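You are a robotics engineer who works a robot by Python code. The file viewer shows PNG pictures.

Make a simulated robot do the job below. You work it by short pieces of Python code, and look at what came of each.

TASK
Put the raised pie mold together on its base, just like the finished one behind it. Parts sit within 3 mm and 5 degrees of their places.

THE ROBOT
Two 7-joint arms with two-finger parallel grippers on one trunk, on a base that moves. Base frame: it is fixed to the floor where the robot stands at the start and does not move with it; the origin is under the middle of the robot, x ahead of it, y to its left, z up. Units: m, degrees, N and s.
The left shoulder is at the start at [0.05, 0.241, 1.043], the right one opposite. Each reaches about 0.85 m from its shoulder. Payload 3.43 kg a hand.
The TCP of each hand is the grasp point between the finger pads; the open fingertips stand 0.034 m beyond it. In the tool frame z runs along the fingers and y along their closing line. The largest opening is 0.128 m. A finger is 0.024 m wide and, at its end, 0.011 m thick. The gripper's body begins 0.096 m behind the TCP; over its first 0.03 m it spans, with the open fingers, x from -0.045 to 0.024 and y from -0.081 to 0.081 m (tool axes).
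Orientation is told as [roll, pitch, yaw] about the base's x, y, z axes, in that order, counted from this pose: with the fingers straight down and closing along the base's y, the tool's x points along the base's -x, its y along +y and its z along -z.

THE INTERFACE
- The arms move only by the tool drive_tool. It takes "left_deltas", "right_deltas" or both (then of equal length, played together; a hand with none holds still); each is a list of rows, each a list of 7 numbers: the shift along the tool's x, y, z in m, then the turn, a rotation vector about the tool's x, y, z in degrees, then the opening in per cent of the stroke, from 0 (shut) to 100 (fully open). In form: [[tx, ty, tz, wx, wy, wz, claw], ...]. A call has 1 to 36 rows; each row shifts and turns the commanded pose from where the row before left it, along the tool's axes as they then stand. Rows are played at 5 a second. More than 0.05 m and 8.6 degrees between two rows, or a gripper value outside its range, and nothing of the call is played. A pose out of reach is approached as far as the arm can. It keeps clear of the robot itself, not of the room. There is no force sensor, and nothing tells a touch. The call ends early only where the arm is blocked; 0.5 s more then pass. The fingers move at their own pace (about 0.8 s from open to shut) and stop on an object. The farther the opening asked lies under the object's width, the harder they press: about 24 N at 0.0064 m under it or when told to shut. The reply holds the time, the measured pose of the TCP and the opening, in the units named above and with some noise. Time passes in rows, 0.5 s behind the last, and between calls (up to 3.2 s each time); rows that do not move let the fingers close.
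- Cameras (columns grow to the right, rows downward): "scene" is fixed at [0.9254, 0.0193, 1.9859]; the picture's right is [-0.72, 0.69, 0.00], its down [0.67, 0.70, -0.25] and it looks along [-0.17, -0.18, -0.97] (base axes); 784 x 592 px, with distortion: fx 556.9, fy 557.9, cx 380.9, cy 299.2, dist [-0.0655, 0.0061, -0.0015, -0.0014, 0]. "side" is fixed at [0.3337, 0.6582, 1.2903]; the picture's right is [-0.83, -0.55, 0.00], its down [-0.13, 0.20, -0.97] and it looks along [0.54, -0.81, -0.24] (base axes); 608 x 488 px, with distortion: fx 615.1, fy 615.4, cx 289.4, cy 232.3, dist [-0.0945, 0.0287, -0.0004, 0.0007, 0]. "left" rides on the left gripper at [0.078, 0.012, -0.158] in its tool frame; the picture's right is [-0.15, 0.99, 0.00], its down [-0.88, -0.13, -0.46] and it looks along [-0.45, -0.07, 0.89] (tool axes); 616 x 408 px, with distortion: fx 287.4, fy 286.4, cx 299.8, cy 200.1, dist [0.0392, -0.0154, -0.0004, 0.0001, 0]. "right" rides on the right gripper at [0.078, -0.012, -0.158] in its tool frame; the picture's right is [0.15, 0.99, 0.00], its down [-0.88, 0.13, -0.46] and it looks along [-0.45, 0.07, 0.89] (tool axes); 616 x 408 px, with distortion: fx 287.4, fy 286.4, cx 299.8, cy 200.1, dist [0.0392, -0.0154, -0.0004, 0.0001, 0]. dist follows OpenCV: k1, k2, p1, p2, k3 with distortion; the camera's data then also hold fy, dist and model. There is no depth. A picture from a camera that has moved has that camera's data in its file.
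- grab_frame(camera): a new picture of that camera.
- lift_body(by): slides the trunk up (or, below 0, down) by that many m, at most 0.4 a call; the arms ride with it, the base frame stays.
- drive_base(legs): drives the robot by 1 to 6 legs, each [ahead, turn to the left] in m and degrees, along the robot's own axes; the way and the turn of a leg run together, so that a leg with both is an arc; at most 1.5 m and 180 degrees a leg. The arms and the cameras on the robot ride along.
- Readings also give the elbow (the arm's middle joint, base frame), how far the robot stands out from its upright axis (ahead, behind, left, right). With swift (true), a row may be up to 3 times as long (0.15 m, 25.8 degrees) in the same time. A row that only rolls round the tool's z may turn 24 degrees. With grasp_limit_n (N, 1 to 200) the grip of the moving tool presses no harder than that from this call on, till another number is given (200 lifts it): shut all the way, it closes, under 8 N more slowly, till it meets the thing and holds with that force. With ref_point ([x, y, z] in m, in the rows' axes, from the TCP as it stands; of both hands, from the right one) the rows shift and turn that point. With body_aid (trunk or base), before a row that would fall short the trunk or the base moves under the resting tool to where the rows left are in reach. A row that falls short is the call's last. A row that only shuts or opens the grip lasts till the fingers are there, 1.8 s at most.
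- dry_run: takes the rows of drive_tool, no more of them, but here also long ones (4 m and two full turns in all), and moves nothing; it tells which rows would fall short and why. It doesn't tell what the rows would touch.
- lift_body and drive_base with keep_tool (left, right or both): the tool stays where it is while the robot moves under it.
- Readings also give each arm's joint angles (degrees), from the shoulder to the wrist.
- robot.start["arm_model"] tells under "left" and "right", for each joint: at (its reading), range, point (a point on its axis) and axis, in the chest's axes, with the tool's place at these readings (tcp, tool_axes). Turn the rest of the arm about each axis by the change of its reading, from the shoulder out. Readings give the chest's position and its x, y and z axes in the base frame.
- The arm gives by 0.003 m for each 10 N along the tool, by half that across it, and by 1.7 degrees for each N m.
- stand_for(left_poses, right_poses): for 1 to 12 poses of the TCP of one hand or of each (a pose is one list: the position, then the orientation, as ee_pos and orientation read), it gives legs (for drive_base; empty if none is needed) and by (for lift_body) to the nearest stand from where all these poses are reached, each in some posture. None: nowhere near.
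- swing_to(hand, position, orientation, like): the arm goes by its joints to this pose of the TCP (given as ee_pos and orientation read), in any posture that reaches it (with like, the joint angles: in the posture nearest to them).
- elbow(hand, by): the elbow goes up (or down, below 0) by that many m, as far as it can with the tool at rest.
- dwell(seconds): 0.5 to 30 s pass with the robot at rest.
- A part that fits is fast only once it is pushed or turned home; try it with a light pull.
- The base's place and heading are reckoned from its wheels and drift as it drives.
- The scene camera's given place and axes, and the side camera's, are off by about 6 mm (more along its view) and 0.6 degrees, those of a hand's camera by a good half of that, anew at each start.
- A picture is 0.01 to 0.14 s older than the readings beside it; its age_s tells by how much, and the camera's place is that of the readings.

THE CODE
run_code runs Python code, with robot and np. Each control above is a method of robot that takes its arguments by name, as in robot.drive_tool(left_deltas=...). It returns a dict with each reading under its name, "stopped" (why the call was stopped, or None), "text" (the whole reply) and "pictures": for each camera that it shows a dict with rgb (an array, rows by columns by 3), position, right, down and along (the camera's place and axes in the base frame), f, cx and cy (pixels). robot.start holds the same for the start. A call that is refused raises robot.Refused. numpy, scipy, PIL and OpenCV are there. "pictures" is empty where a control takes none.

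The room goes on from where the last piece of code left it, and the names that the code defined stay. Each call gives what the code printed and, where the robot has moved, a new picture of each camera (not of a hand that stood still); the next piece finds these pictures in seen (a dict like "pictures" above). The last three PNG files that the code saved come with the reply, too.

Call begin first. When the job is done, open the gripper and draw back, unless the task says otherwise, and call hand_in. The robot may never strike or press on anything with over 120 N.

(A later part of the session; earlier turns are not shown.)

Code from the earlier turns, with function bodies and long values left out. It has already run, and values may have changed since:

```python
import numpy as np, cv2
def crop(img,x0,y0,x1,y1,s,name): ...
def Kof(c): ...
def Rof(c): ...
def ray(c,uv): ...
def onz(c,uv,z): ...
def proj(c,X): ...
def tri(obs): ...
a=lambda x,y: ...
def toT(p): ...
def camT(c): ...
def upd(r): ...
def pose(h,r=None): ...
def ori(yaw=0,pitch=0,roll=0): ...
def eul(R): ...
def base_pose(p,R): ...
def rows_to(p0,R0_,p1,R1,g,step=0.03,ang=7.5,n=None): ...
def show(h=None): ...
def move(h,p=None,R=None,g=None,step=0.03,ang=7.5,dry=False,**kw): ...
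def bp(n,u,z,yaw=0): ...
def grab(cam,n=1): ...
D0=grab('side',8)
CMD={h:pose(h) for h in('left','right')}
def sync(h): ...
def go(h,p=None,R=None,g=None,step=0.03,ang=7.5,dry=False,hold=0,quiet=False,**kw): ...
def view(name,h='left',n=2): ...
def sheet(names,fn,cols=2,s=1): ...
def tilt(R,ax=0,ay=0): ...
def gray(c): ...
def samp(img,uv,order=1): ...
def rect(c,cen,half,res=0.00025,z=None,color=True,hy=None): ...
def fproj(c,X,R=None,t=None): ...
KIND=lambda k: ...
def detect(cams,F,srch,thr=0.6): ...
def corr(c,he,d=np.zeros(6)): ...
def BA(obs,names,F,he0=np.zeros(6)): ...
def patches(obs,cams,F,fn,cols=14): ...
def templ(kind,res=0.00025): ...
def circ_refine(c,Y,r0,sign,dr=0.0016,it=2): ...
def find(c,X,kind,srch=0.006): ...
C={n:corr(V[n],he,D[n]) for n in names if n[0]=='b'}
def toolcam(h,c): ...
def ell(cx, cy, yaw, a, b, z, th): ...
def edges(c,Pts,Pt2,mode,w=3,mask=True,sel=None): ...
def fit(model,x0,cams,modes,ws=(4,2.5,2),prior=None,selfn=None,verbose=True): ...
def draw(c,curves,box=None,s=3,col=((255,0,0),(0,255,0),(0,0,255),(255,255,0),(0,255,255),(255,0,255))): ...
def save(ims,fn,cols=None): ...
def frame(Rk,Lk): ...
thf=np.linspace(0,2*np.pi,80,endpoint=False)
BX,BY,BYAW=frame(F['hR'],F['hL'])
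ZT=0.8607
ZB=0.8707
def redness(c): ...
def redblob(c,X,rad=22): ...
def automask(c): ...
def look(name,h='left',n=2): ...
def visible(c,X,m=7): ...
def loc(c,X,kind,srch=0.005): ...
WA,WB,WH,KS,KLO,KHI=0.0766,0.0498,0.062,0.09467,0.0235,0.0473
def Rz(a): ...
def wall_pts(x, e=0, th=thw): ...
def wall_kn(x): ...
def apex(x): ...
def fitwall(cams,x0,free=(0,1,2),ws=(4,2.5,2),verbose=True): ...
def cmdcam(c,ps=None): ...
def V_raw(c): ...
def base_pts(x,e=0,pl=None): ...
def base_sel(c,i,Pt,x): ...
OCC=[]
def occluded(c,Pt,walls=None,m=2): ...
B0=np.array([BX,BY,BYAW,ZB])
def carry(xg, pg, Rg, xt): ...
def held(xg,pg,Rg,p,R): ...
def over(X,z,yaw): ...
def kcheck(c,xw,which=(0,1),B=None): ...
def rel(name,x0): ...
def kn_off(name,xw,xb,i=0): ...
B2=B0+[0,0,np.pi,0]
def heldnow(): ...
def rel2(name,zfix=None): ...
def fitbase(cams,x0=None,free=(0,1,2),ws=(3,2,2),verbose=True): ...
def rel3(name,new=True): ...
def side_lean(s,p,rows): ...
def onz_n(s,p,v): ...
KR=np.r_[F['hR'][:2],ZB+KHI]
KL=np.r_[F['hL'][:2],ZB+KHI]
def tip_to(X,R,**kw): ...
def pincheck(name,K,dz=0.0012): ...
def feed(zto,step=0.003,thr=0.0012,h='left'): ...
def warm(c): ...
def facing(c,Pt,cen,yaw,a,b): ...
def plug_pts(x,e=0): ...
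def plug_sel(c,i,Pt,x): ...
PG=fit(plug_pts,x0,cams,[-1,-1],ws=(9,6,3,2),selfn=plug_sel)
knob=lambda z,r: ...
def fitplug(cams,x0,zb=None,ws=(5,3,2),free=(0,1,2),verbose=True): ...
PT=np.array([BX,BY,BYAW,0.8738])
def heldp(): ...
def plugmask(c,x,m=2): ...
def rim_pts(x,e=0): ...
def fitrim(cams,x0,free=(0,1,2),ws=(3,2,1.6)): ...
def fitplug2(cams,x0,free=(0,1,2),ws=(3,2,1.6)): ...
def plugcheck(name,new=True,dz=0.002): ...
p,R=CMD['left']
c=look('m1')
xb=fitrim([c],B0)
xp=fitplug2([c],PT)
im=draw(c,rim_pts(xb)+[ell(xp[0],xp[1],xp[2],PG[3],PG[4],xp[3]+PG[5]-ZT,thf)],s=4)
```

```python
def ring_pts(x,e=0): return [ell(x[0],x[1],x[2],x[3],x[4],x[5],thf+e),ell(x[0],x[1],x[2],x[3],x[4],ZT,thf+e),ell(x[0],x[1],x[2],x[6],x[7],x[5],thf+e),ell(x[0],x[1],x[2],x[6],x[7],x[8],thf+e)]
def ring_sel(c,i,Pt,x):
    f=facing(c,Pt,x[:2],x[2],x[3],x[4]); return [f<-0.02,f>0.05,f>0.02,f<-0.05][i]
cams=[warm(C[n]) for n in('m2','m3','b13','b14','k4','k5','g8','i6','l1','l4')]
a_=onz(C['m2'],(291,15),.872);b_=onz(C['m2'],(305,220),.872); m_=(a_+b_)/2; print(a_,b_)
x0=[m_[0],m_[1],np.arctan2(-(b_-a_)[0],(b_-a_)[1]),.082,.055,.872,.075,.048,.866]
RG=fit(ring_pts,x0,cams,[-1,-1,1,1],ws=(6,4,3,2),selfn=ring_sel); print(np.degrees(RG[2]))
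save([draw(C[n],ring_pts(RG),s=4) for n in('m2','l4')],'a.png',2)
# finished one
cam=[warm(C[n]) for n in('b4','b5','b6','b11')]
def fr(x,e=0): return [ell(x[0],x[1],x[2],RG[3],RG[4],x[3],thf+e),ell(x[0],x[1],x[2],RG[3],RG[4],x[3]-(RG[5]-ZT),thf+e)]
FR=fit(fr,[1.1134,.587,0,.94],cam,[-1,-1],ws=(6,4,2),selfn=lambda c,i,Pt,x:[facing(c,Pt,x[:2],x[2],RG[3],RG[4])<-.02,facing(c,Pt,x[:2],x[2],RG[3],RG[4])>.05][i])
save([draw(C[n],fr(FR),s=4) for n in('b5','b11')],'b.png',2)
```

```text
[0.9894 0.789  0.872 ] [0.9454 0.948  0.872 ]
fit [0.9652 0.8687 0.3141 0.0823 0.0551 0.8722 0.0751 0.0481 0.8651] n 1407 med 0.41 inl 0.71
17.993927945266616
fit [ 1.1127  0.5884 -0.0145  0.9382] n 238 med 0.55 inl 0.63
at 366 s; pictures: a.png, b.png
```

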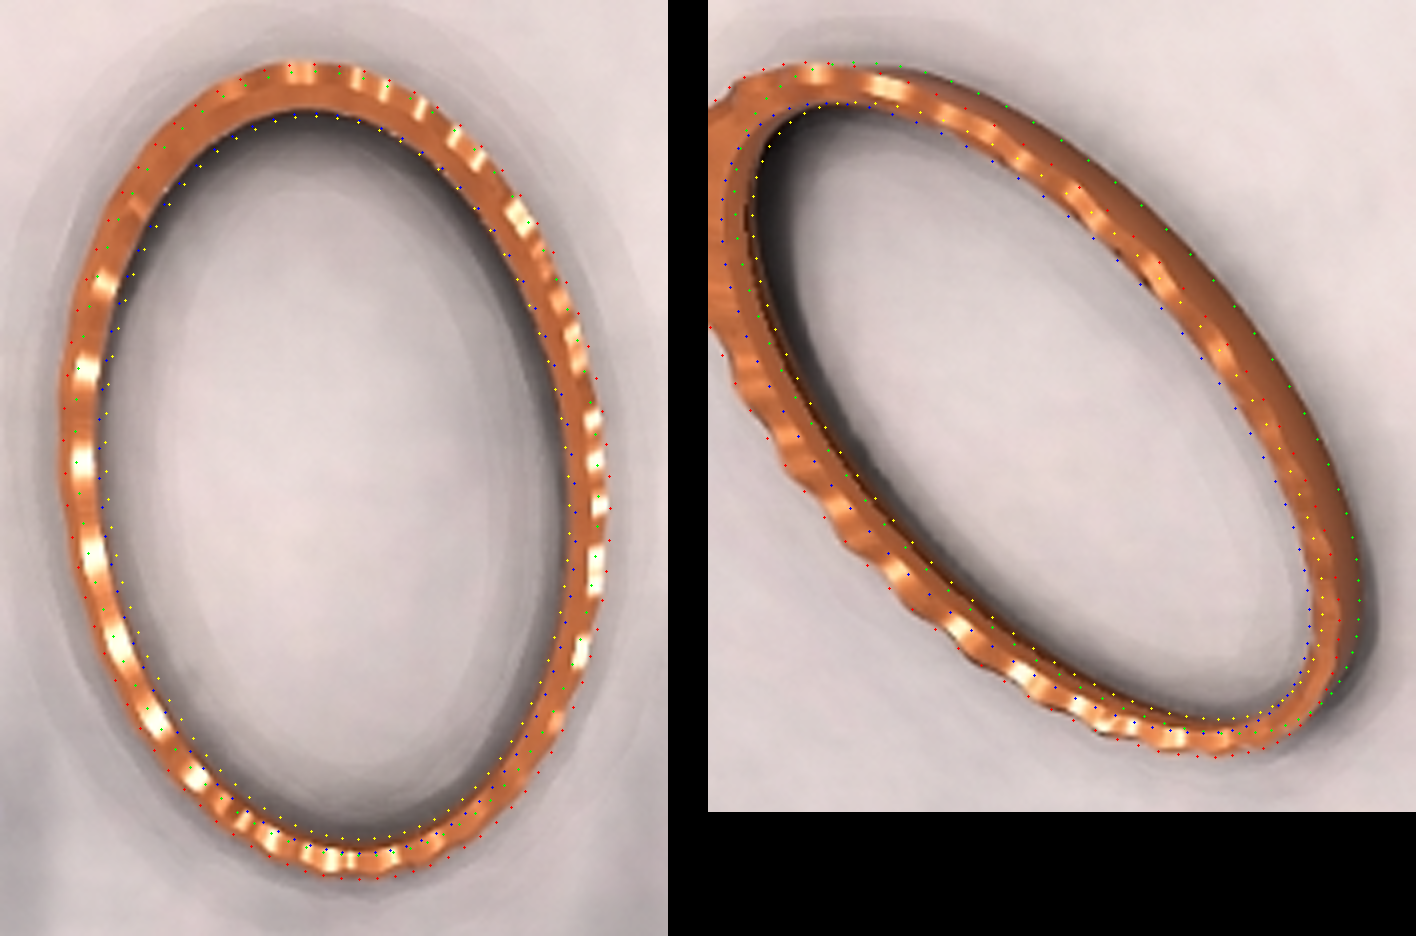

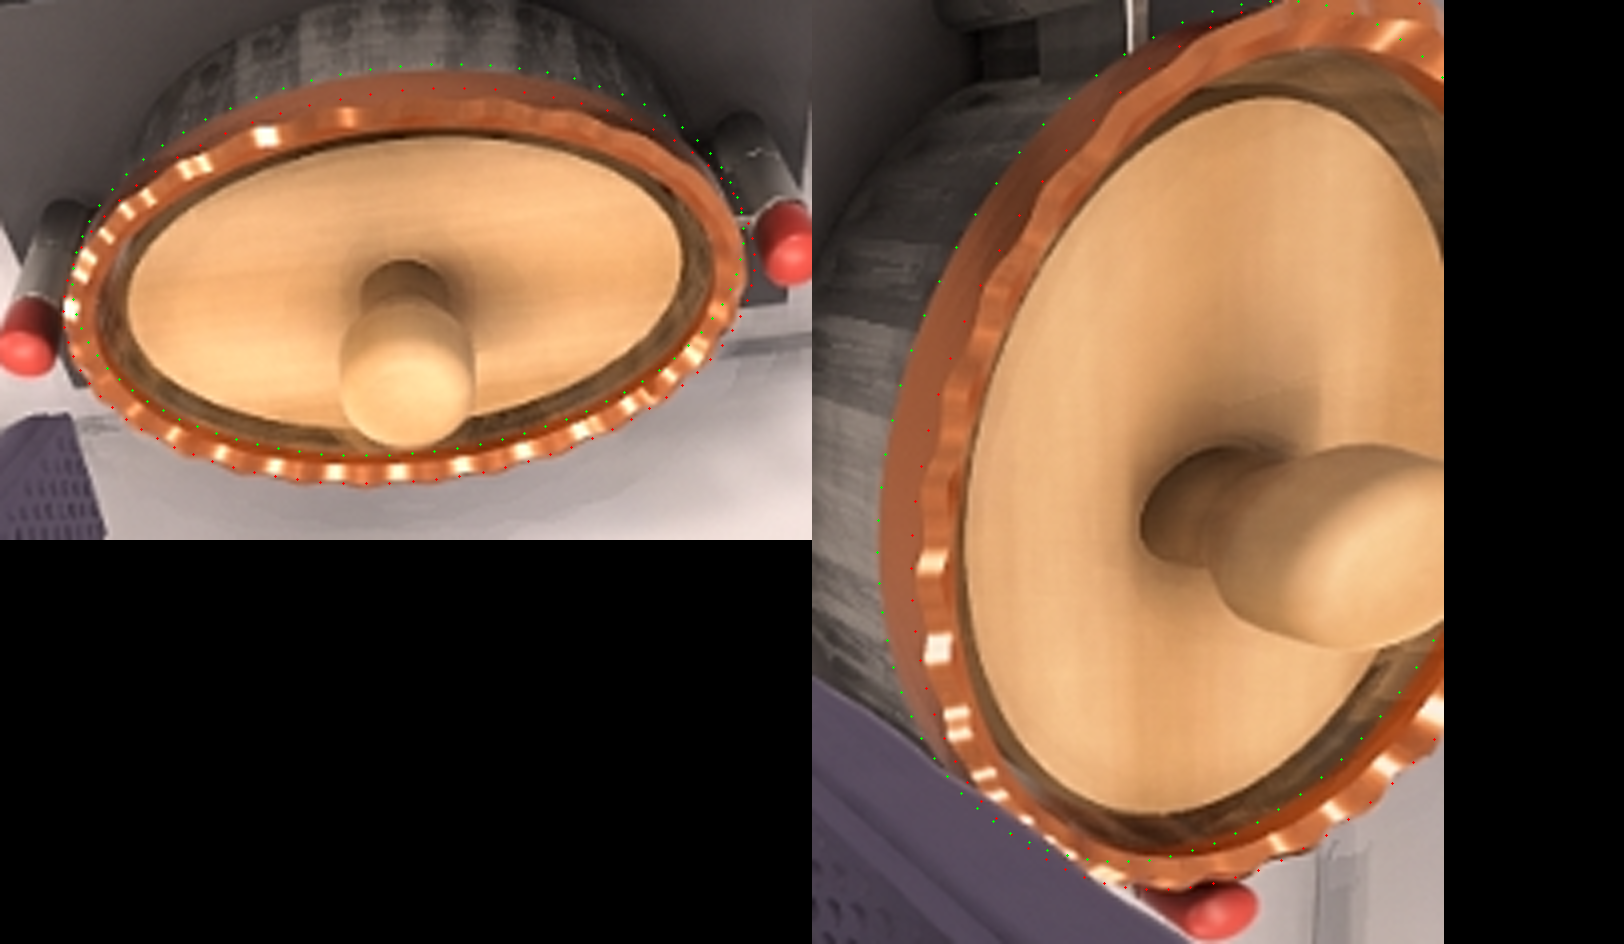

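```python
RH=RG[5]-ZT
def ringm(x,e=0): return [ell(x[0],x[1],x[2],RG[3],RG[4],x[3]+RH,thf+e),ell(x[0],x[1],x[2],RG[3],RG[4],x[3],thf+e),ell(x[0],x[1],x[2],RG[6],RG[7],x[3]+RH,thf+e),ell(x[0],x[1],x[2],RG[6],RG[7],x[3]+RG[8]-ZT,thf+e)]
def fitring(cams,x0,free=(0,1,2),ws=(4,3,2),verbose=True,use=(0,1,2,3)):
    x0=np.array(x0,float); free=list(free)
    def full(y): x=x0.copy(); x[free]=y; return x
    def sel(c,i,Pt,y):
        x=full(y); f=facing(c,Pt,x[:2],x[2],RG[3],RG[4]); return [f<-0.02,f>0.05,f>0.02,f<-0.05][i]&(i in use)
    x=full(fit(lambda y,e:ringm(full(y),e),x0[free],[warm(c) for c in cams],[-1,-1,1,1],ws=ws,selfn=sel,verbose=False))
    if verbose: print('ring',x[:2],'yaw %.2f'%np.degrees(x[2]),'z0 %.4f'%x[3])
    return x
G0=np.array([RG[0],RG[1],RG[2],ZT]); R=ori(90+np.degrees(RG[2]))
go('left',[0.95,0.87,0.97],ori(150)); go('left',[RG[0],RG[1]+0.001,0.95],R); go('left',[RG[0],RG[1]+0.001,0.92],step=0.01)
c=look('n1'); fitring([c],G0); x=fitring([cmdcam(c)],G0+[0,0,0,.0015]); fitring([cmdcam(c)],G0+[0,0,0,.0015],free=(0,1,2,3)); print('cmd',CMD['left'][0])
save(draw(cmdcam(c),ringm(x),s=3),'a.png')
```

```text
left cmd [0.95 0.87 0.97] err mm [ 0.4 -1.2 -2.3] deg [-0.09  0.05 -0.2 ] gap 0.128 elb [0.648 0.891 1.192] q [ 117   54 -118   66  -74   91  -22]
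left cmd [0.9652 0.8697 0.95  ] err mm [-0.8 -1.2 -1.6] deg [-0.07 -0.44 -0.09] gap 0.128 elb [0.664 0.883 1.185] q [ 112   52 -116   63  -75   89  -65]
left cmd [0.9652 0.8697 0.92  ] err mm [-0.4 -1.4 -0.5] deg [-0.16 -0.16  0.01] gap 0.128 elb [0.665 0.888 1.174] q [ 109   53 -116   64  -75   85  -65]
ring [0.9652 0.8695] yaw 18.20 z0 0.8607
ring [0.9648 0.8707] yaw 18.29 z0 0.8622
ring [0.9648 0.8706] yaw 18.22 z0 0.8635
cmd [0.9652 0.8697 0.92  ]
at 371 s; pictures: scene, left, side, a.png
```

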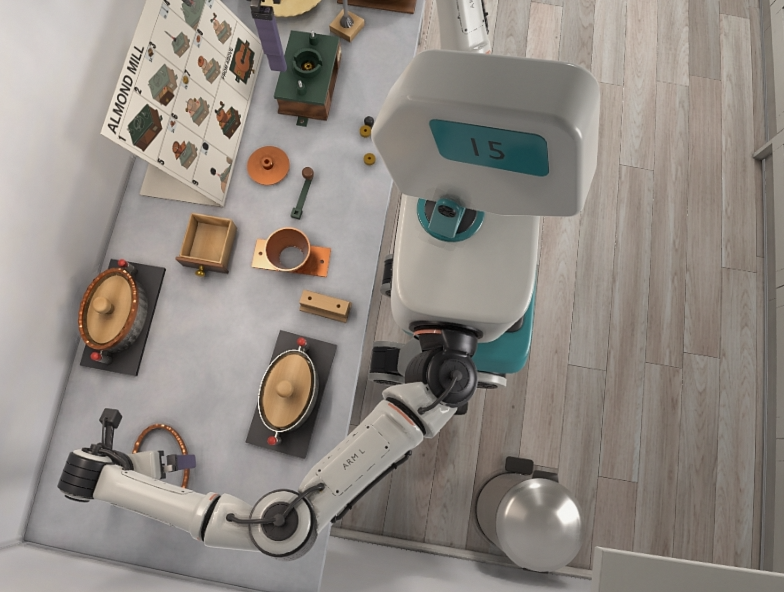

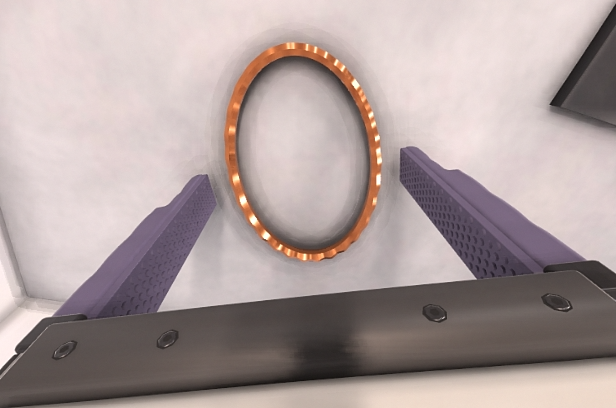

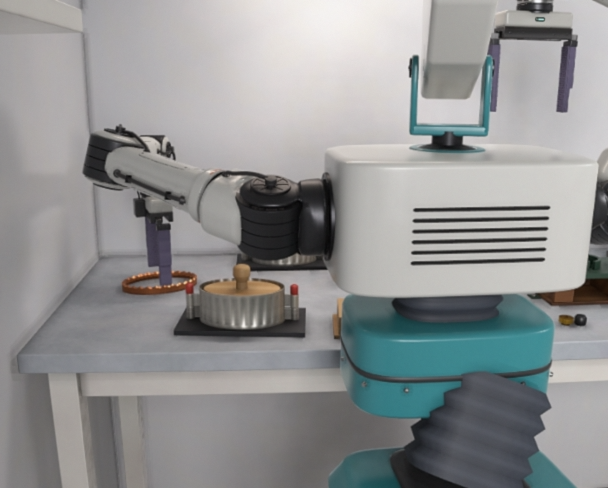

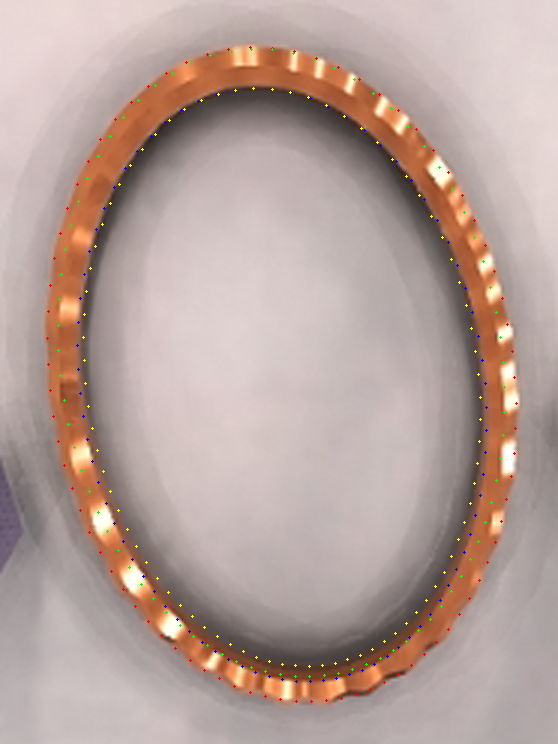

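```python
R=ori(108.2)
go('left',[0.9648,0.8706,0.904],R,step=0.005)
feed(0.898,step=0.002,thr=0.001)
go('left',g=89,hold=1); go('left',g=76,hold=3)
c=look('n2'); pg,Rg=CMD['left']; print(pose('left')[0]-pg)
xg=fitring([cmdcam(c)],G0+[0,0,0,.0012]); fitring([cmdcam(c)],G0+[0,0,0,.0012],free=(0,1,2,3)); fitring([c],G0)
go('left',pg+[0,0,0.02],step=0.004)
c=look('n3'); x=fitring([cmdcam(c,(pg,Rg))],xg)
save([draw(cmdcam(C[n],(pg,Rg)),ringm(xg),s=3) for n in('n2','n3')],'a.png')
```

```text
left cmd [0.9648 0.8706 0.904 ] err mm [-0.  -1.3 -1.4] deg [-0.16 -0.16 -0.2 ] gap 0.128 elb [0.663 0.889 1.165] q [ 107   53 -116   64  -76   84  -65]
(0.902, -0.2, -1.9, -0.8) (0.9, 0.8, -1.2, -2.2) (0.898, 1.1, -0.9, -0.7)
left cmd [0.9648 0.8706 0.898 ] err mm [ 1.1 -0.9 -0.7] deg [-0.13 -0.25 -0.2 ] gap 0.1139 elb [0.667 0.888 1.164] q [ 106   53 -116   64  -76   83  -65]
left cmd [0.9648 0.8706 0.898 ] err mm [ 1.1 -0.9 -0.7] deg [-0.13 -0.25 -0.2 ] gap 0.1099 elb [0.667 0.888 1.164] q [ 106   53 -116   64  -76   83  -65]
[ 0.0011 -0.0009 -0.0007]
ring [0.9651 0.87  ] yaw 18.77 z0 0.8619
ring [0.9652 0.8699] yaw 18.46 z0 0.8629
ring [0.9667 0.8678] yaw 18.28 z0 0.8607
left cmd [0.9648 0.8706 0.918 ] err mm [ 1.   0.  -1.5] deg [ 0.09 -0.28  0.  ] gap 0.1099 elb [0.665 0.884 1.174] q [ 110   52 -119   64  -74   84  -65]
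ring [0.9651 0.87  ] yaw 18.93 z0 0.8619
at 379 s; pictures: scene, left, side, a.png
```

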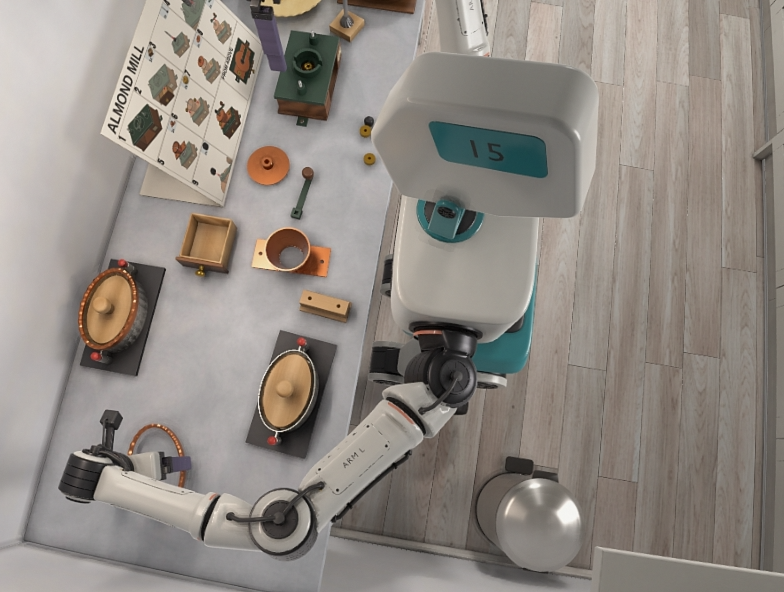

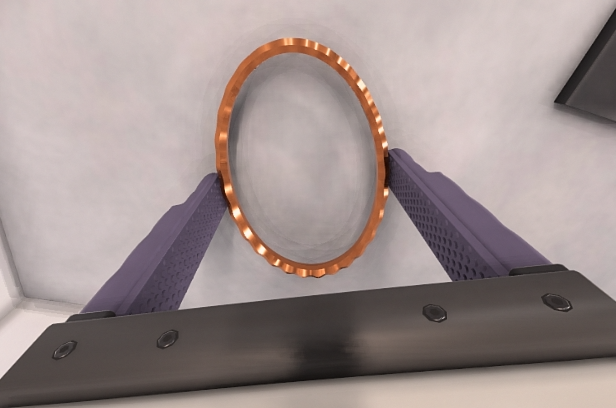

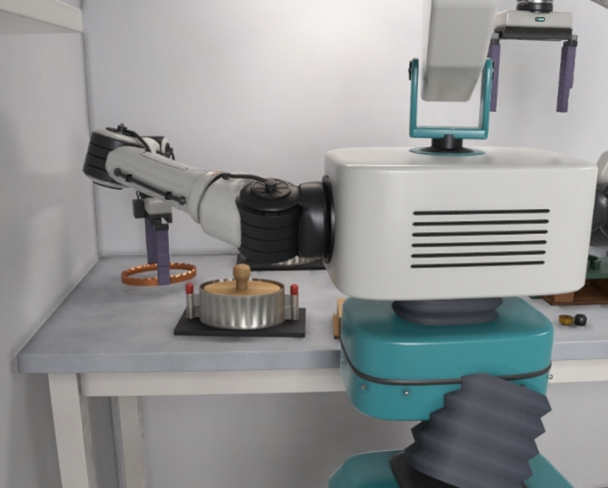

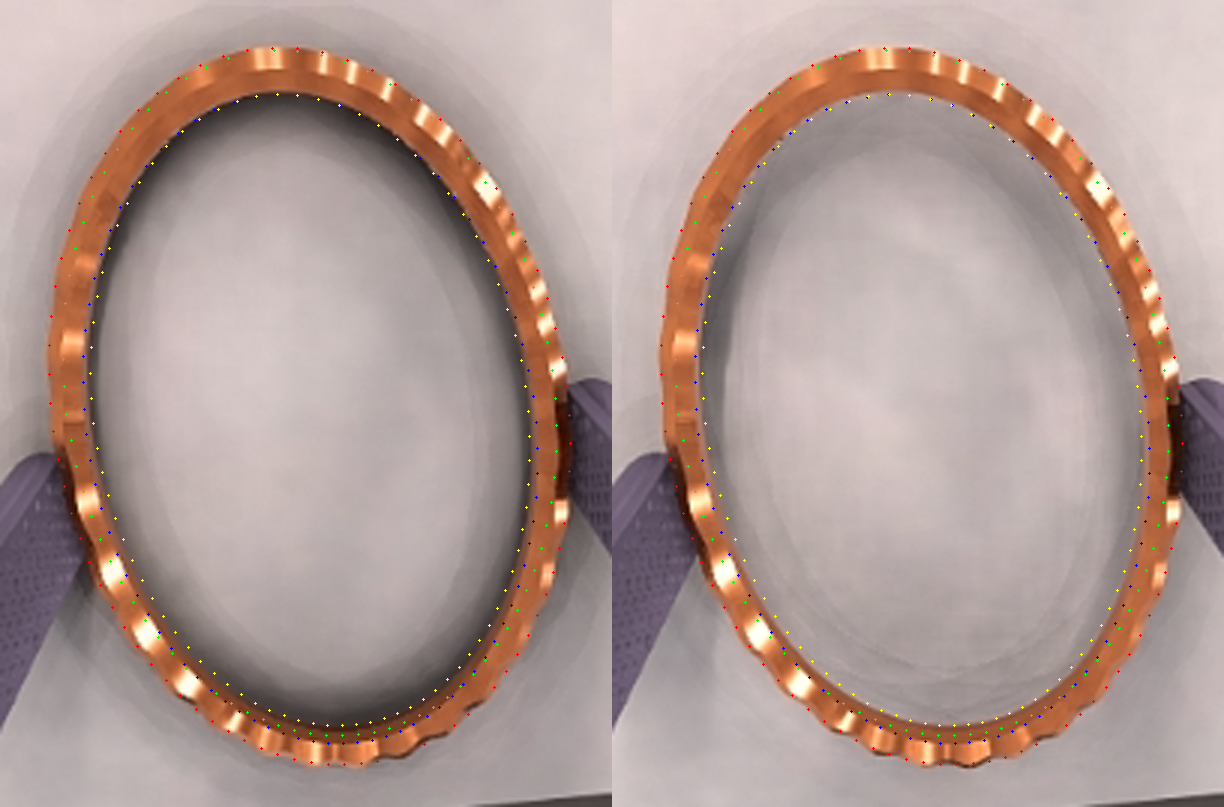

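```python
xg=np.array([0.9651,0.8700,np.radians(18.6),0.8617])
GT=np.array([BX,BY,BYAW,ZB+WH]); pt,Rt=carry(xg,pg,Rg,GT); print(pt,eul(Rt))
go('left',[0.94,0.85,1.03],step=0.02)
go('left',[pt[0],pt[1]+0.001,1.03],Rt,step=0.015,ang=3)
go('left',[pt[0],pt[1]+0.001,pt[2]+0.022],step=0.008)
def ringmask(c,x,m=1):
    M=np.zeros(c['rgb'].shape[:2],np.uint8)
    for z in np.linspace(0,RH,6):
        A=np.zeros_like(M); cv2.fillPoly(A,[np.round(fproj(c,ell(x[0],x[1],x[2],RG[3],RG[4],x[3]+z,thf))).astype(np.int32)],1); cv2.fillPoly(A,[np.round(fproj(c,ell(x[0],x[1],x[2],RG[6]+.001,RG[7]+.001,x[3]+z,thf))).astype(np.int32)],0); M|=A
    return M
def ringcheck(name,new=True,dz=0.0015):
    c=cmdcam(look(name) if new else C[name]); x0=heldp(); c2=dict(c); c2['mask']=c['mask']|ringmask(c,x0); OCC[:]=[B0,B2]
    xb=fitbase([c2],B0+[0,0,0,dz],verbose=False); xr=fitrim([c2],B0+[0,0,0,dz]); xp=fitplug2([c2],PT+[0,0,0,dz])
    for nm,x in(('base',xb),('rim',xr),('plug',xp)): print(name,'ring -',nm,((x0-x)[:2]*1e3).round(2),round(np.degrees(x0[2]-x[2]),2))
    for K_ in(KR,KL):
        b=redblob(c,K_+[0,0,.009+dz],8)
        if b: print('   pin in cmd frame',((onz(c,b[1],0.9268+dz)-K_)[:2]*1e3).round(2))
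    print('   ring centre - B0',((x0-B0)[:2]*1e3).round(2),'height over rim %.1f'%((x0[3]-ZB-WH-dz)*1e3))
    return draw(c,ringm(x0)[:1]+base_pts(xb)[3:]+rim_pts(xr),box=(190,0,420,300),s=4)
save(ringcheck('n4'),'a.png')
```

```text
[0.7387 0.6898 0.969 ] [ 0.      0.     83.3171]
left cmd [0.94 0.85 1.03] err mm [ 0.2 -1.6 -2.6] deg [-0.   -0.32  0.  ] gap 0.1099 elb [0.646 0.889 1.211] q [ 122   53 -115   68  -73   99  -61]
left cmd [0.7387 0.6908 1.03  ] err mm [ 0.8 -0.9 -2. ] deg [-0.4   0.05  0.18] gap 0.1099 elb [0.564 0.928 1.203] q [ 135   68 -108  127  -62  100  -39]
left cmd [0.7387 0.6908 0.991 ] err mm [ 1.  0. -2.] deg [-0.47  0.26  0.18] gap 0.1099 elb [0.567 0.932 1.194] q [ 132   70 -112  131  -68   95  -38]
n4 ring - base [ 1.23 -0.32] 0.13
n4 ring - rim [ 1.28 -0.79] 0.0
n4 ring - plug [-0.13 -0.32] -1.65
   pin in cmd frame [-1.37  1.23]
   pin in cmd frame [-1.44  0.37]
   ring centre - B0 [0. 1.] height over rim 20.5
at 387 s; pictures: scene, left, side, a.png
```

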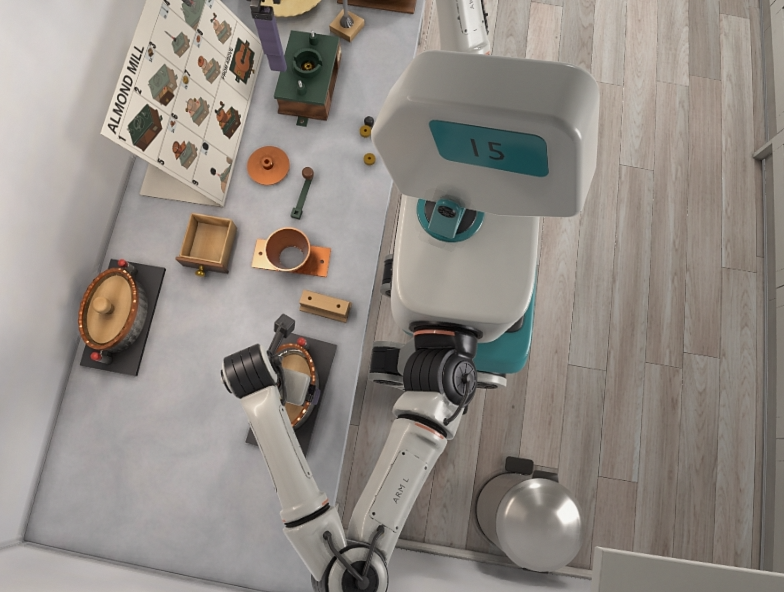

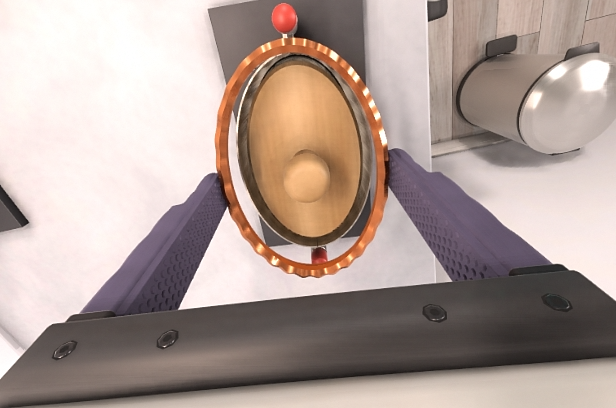

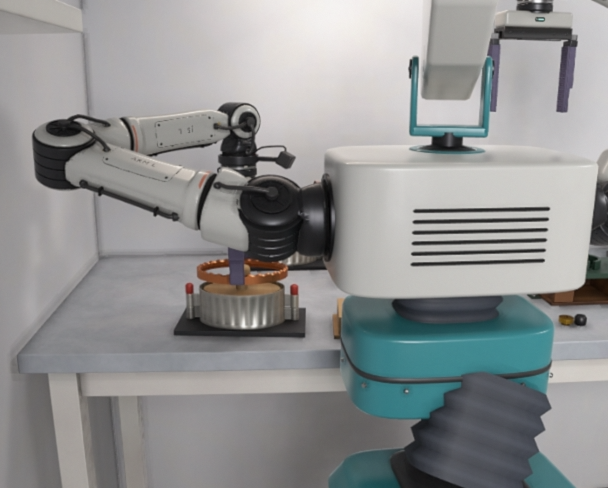

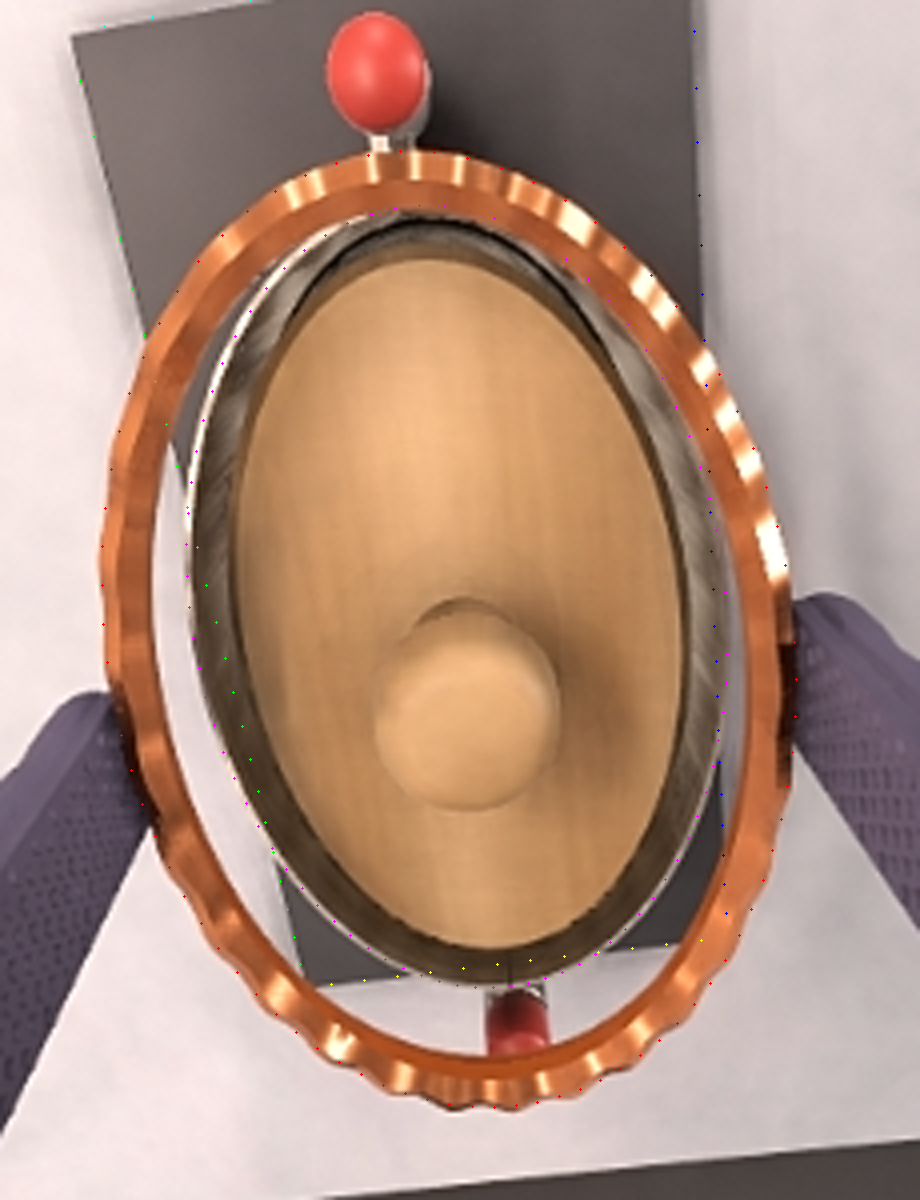

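```python
go('left',CMD['left'][0]+[-0.0012,0.0004,-0.0165],step=0.004)
save(ringcheck('n5'),'a.png')
```

```text
left cmd [0.7375 0.6912 0.9745] err mm [ 0.3 -0.7 -2.3] deg [-0.3   0.03  0.28] gap 0.1099 elb [0.567 0.935 1.186] q [ 130   71 -113  132  -70   93  -38]
n5 ring - base [-0.24  0.6 ] 0.1
n5 ring - rim [-1.48 -1.69] 1.8
n5 ring - plug [-1.61  0.27] -1.47
   pin in cmd frame [-0.91  0.86]
   ring centre - B0 [-1.2  1.4] height over rim 4.0
at 388 s; pictures: scene, left, side, a.png
```

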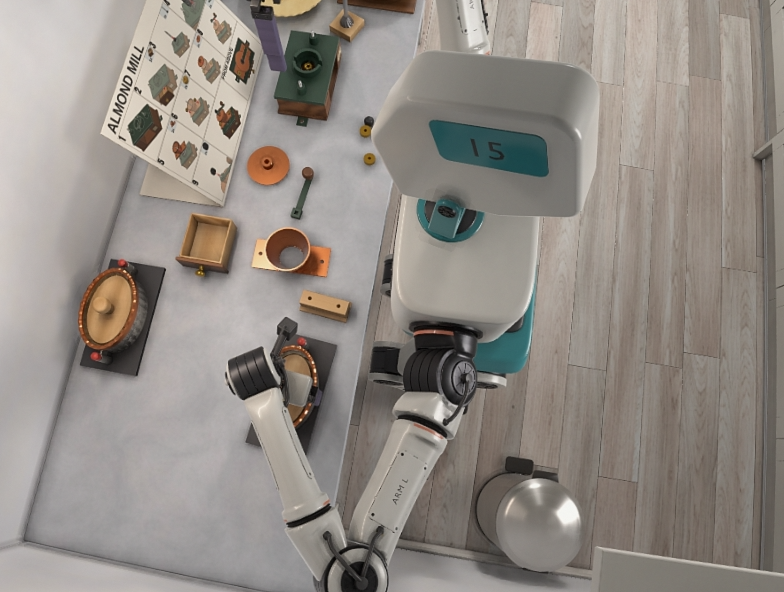

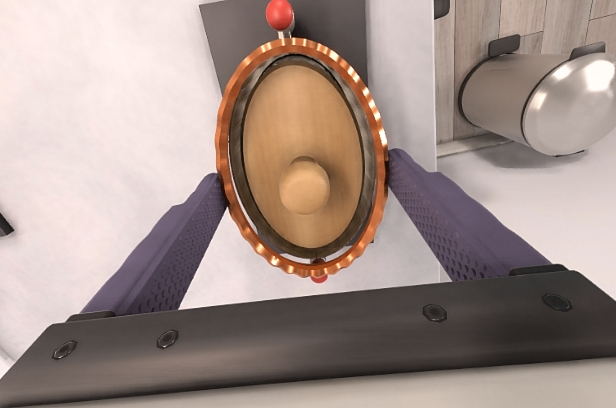

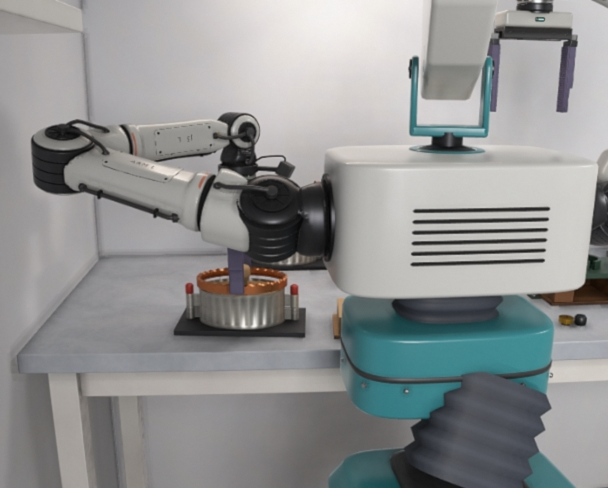

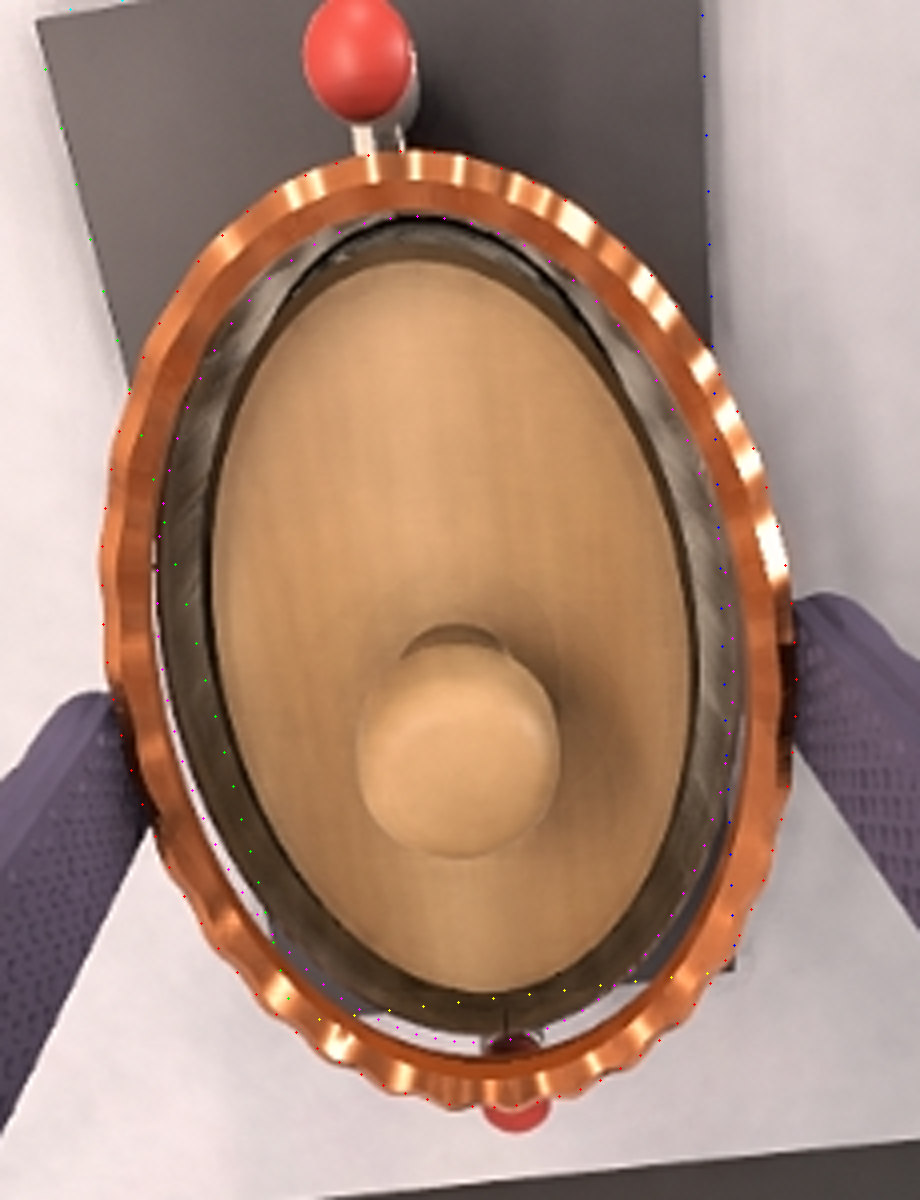

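```python
go('left',CMD['left'][0]+[0.0002,-0.0004,-0.001],step=0.001)
feed(0.961,step=0.0015,thr=0.0005)
c=look('n6'); s=grab('side',3); print(pose('left')[0], 'ring bottom z',pose('left')[0][2]-0.0363+0.0003)
x=fitring([cmdcam(c)],heldp(),use=(0,)); print(heldp())
save([cv2.resize(s['rgb'][255:340,170:315],None,fx=8,fy=8,interpolation=cv2.INTER_CUBIC)],'a.png')
```

```text
left cmd [0.7377 0.6908 0.9735] err mm [ 0.6  0.5 -2.3] deg [-0.39  0.14  0.28] gap 0.1099 elb [0.562 0.935 1.184] q [ 130   71 -113  132  -70   93  -38]
(0.972, -0.1, -0.0, -0.3) (0.9705, 1.1, -0.7, -0.5) (0.969, 0.2, -0.2, -1.8) (0.9675, 1.7, -1.9, -1.4) (0.966, -0.8, -0.8, -1.9) (0.9645, 1.7, -1.7, -1.9) (0.963, 2.0, 0.5, -2.2) (0.9615, -0.3, -0.0, -0.1) (0.961, -0.4, -0.0, 0.4)
[0.7373 0.6908 0.9614] ring bottom z 0.9254
ring [0.7375 0.6894] yaw -6.28 z0 0.9247
[ 0.7377  0.6902 -0.1097  0.9247]
at 394 s; pictures: scene, left, side, a.png
```

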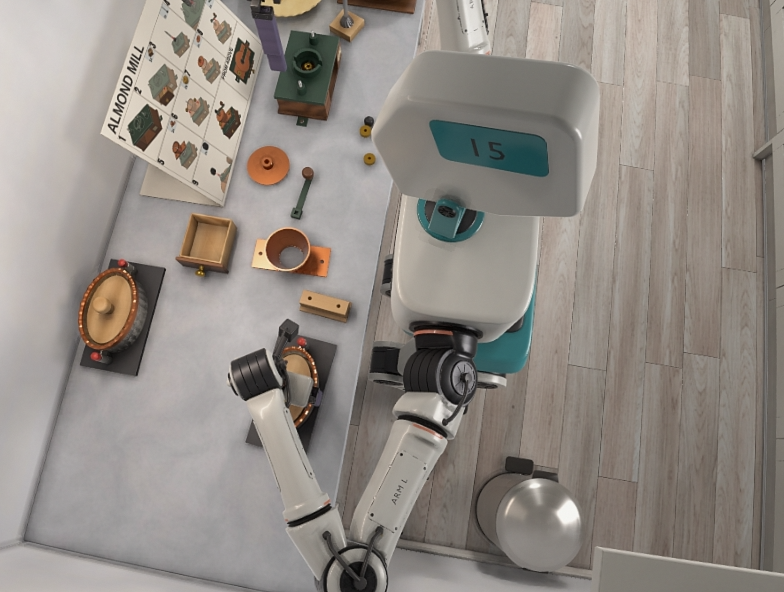

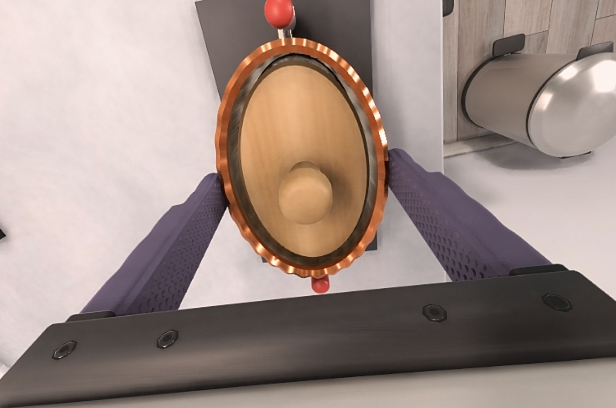

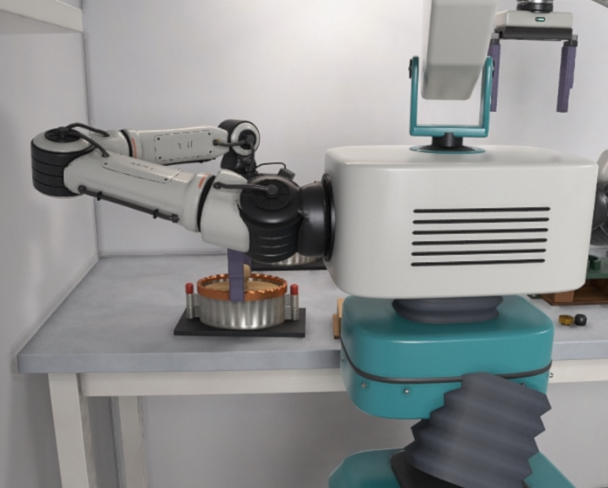

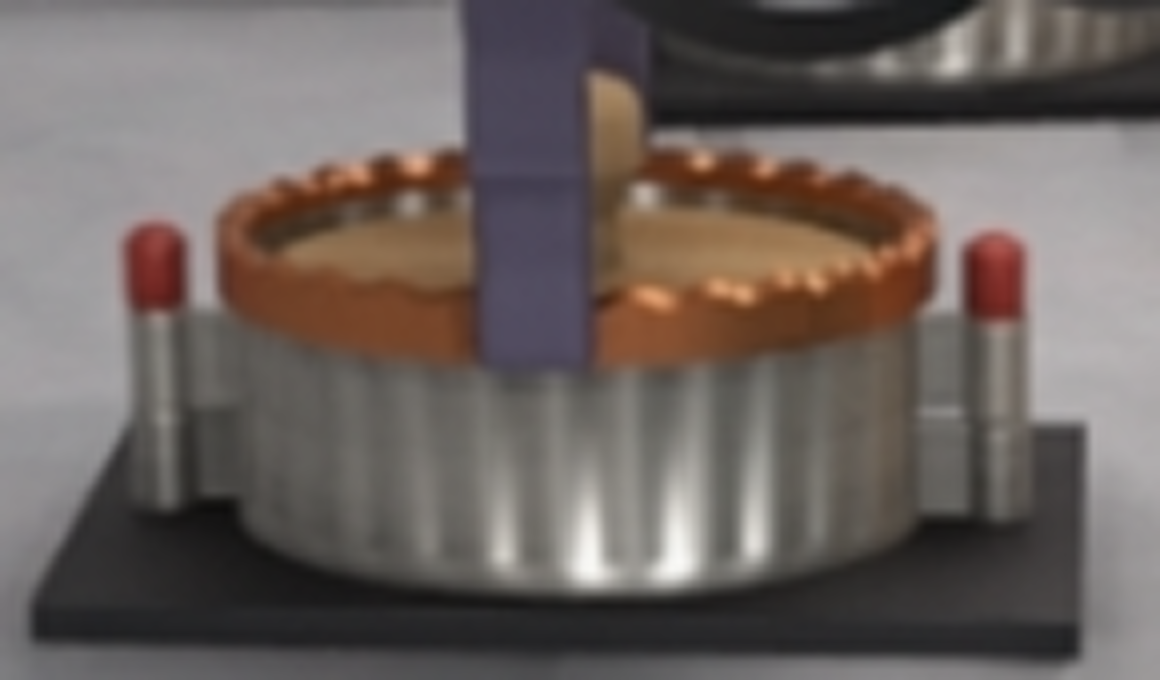

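```python
for dz in(0.001,0.001):
    go('left',CMD['left'][0]-[0,0,dz],hold=1)
go('left',CMD['left'][0]+[0,0,0.0035],step=0.002)
go('left',g=90,hold=2); go('left',g=100,hold=1)
go('left',CMD['left'][0]+[0,0,0.07],step=0.012)
look('o1')
go('left',[0.76,0.69,1.03],ori(174)); look('o2')
go('left',[0.74,0.70,1.04],ori(255)); look('o3')
go('left',[0.76,0.69,1.04],ori(130)); go('left',[0.77,0.69,1.04],ori(10)); look('o4')
sheet(['o1','o2','o3','o4'],'a.png')
```

```text
left cmd [0.7377 0.6908 0.96  ] err mm [-0.6 -0.   1.3] deg [-0.42 -0.15  0.18] gap 0.1099 elb [0.566 0.937 1.178] q [ 129   72 -114  133  -72   92  -38]
left cmd [0.7377 0.6908 0.959 ] err mm [-0.4 -0.4  2.2] deg [-0.22 -0.18  0.18] gap 0.1099 elb [0.567 0.939 1.182] q [ 129   72 -114  133  -72   92  -38]
left cmd [0.7377 0.6908 0.9625] err mm [-0.4 -0.4 -1.3] deg [-0.22 -0.18  0.18] gap 0.1099 elb [0.565 0.94  1.182] q [ 129   72 -113  133  -72   92  -38]
left cmd [0.7377 0.6908 0.9625] err mm [-0.4 -0.5 -1.3] deg [-0.22 -0.18  0.18] gap 0.1145 elb [0.565 0.94  1.182] q [ 128   72 -113  133  -72   92  -38]
left cmd [0.7377 0.6908 0.9625] err mm [-0.4 -0.4 -1.2] deg [-0.22 -0.18  0.18] gap 0.1278 elb [0.565 0.94  1.182] q [ 128   72 -113  133  -72   92  -38]
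left cmd [0.7377 0.6908 1.0325] err mm [-0.4 -2.2 -1.2] deg [-0.22 -0.18  0.18] gap 0.1278 elb [0.567 0.931 1.206] q [ 136   68 -108  127  -62  100  -38]
left cmd [0.76 0.69 1.03] err mm [ 0.7 -2.  -1.8] deg [-0.19  0.12  0.4 ] gap 0.1278 elb [0.572 0.917 1.229] q [ 142   64 -119  123  -62   95   48]
left cmd [0.74 0.7  1.04] err mm [ 0.9 -1.  -0.7] deg [-0.24 -0.14  0.5 ] gap 0.1278 elb [0.552 0.927 1.225] q [ 148   68 -121  126  -60   97  129]
left cmd [0.76 0.69 1.04] err mm [ 1.8 -1.8 -1.6] deg [-0.09 -0.21 -0.1 ] gap 0.1278 elb [0.579 0.922 1.218] q [ 136   65 -109  122  -62   99    6]
left cmd [0.77 0.69 1.04] err mm [ 0.7  0.5 -0.9] deg [ 0.12 -0.08  0.2 ] gap 0.1278 elb [0.596 0.922 1.198] q [ 125   65  -98  120  -65  103 -113]
at 415 s; pictures: scene, left, side, a.png
```

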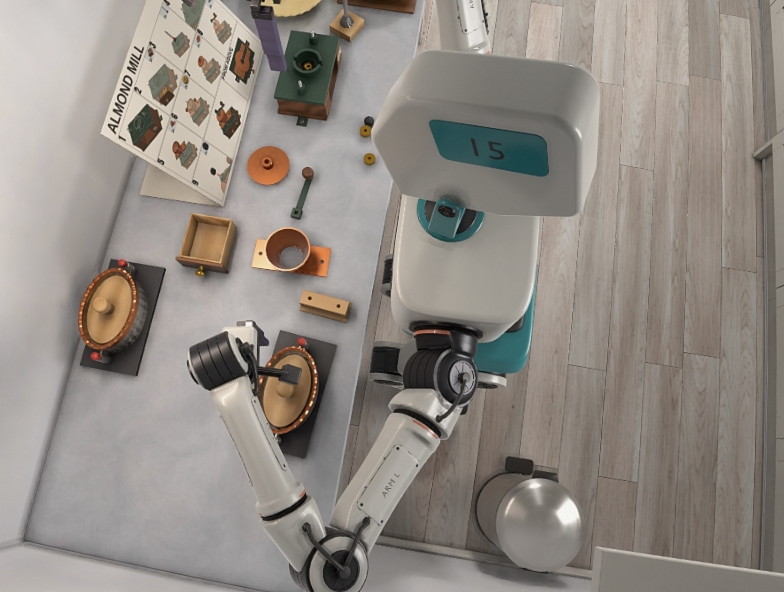

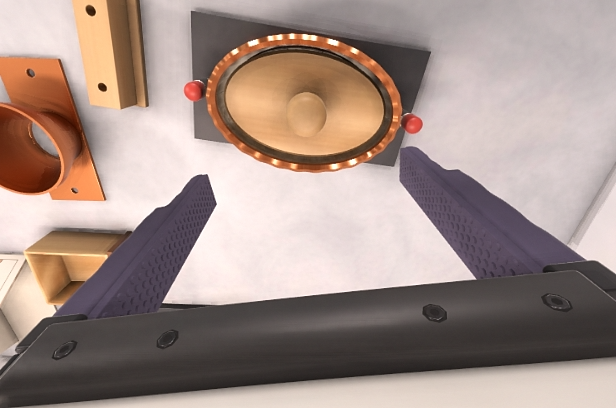

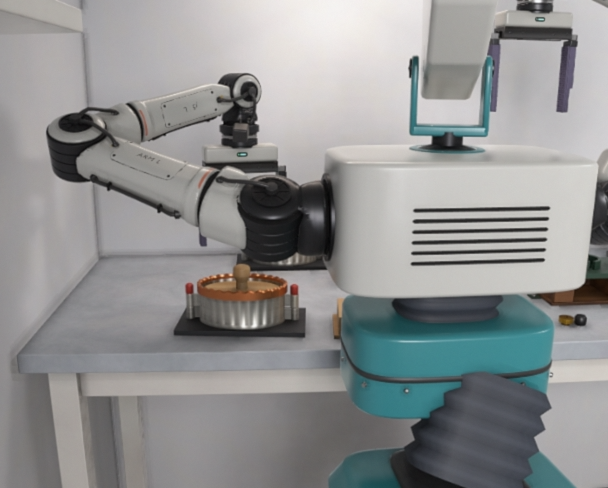

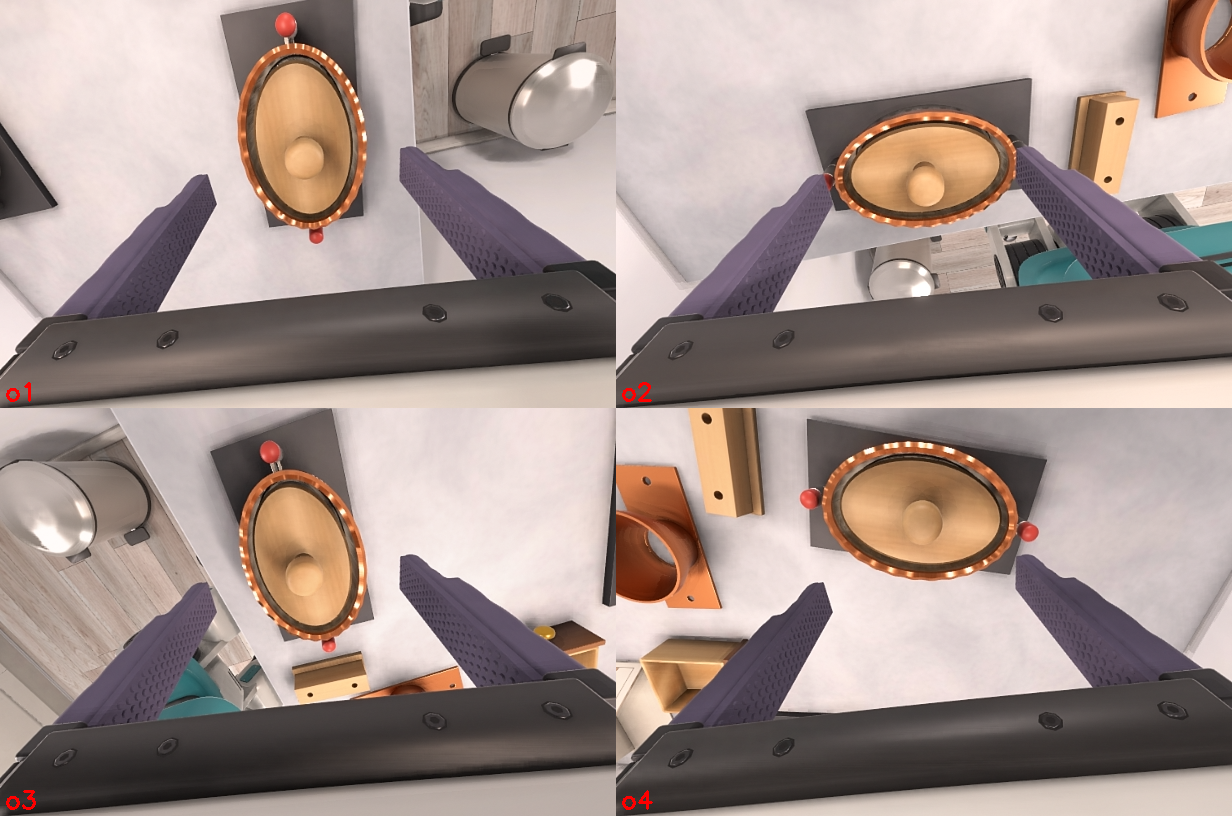

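```python
ns=('o1','o2','o3','o4'); cams=[C[n] for n in ns]; OCC[:]=[B0,B2]
G1=np.array([BX,BY,BYAW,0.9254])
cb=[dict(c,mask=c['mask']|ringmask(c,G1)) for c in cams]
xb=fitbase(cb,B0)
xr=fitring(cams,G1,free=(0,1,2,3),use=(0,1),ws=(3,2,2))
xp=fitplug2(cams,PT,free=(0,1,2,3),ws=(1.6,1.4,1.4))
print('ring-base',((xr-xb)[[0,1,3]]*1e3).round(2),np.degrees(xr[2]-xb[2]).round(2)); print('plug-base',((xp-xb)[[0,1,3]]*1e3).round(2),np.degrees(xp[2]-xb[2]).round(2))
for K_,nn in((KR,('o1','o4','l7','l6')),(KL,('o3','o4','l7','l6'))):
    o=[(C[n],redblob(C[n],K_+[0,0,.009],10)) for n in nn]; X,e=tri([(c,b[1]) for c,b in o if b]); print('pin-hole',((X-K_)*1e3).round(1),e)
xf=fitring([C[n] for n in('b4','b5','b6','b11')],[FR[0],FR[1],FR[2],0.926],free=(0,1,2,3),use=(0,1),ws=(3,2,2))
save([draw(c,ringm(G1)[:1]+[ell(BX,BY,BYAW,PG[3],PG[4],PT[3]+PG[5]-ZT,thf)]+base_pts(B0)[3:],s=2.6) for c in cams],'a.png',2)
go('left',[0.85,0.52,1.12],ori(20))
s=grab('side',4); sc=grab('scene',4)
A=cv2.resize(s['rgb'][255:340,170:315],None,fx=6,fy=6,interpolation=cv2.INTER_CUBIC); B=cv2.resize(D0['rgb'][205:290,215:350],None,fx=7.5,fy=7.5,interpolation=cv2.INTER_CUBIC)
save([A,B],'b.png',1)
```

```text
base [0.7387 0.6892] yaw -6.27 z 0.8707
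ring [0.739  0.6889] yaw -6.09 z0 0.9248
ring-base [ 0.32 -0.27 54.1 ] 0.18
plug-base [ 0.35 -0.13  0.29] 0.0
pin-hole [-0.4 -0.3 13.1] [0.0012, 0.0011, 0.0005, 0.0006]
pin-hole [-0.8  0.6 10.2] [0.001, 0.0008, 0.0008, 0.0007]
ring [1.1126 0.5884] yaw -0.76 z0 0.9267
left cmd [0.85 0.52 1.12] err mm [ 1.3 -3.1  0. ] deg [-0.13  0.06  0.2 ] gap 0.1278 elb [0.704 0.77  1.288] q [128  26 -97  88 -56 101 -97]
at 417 s; pictures: scene, left, side, a.png, b.png
```

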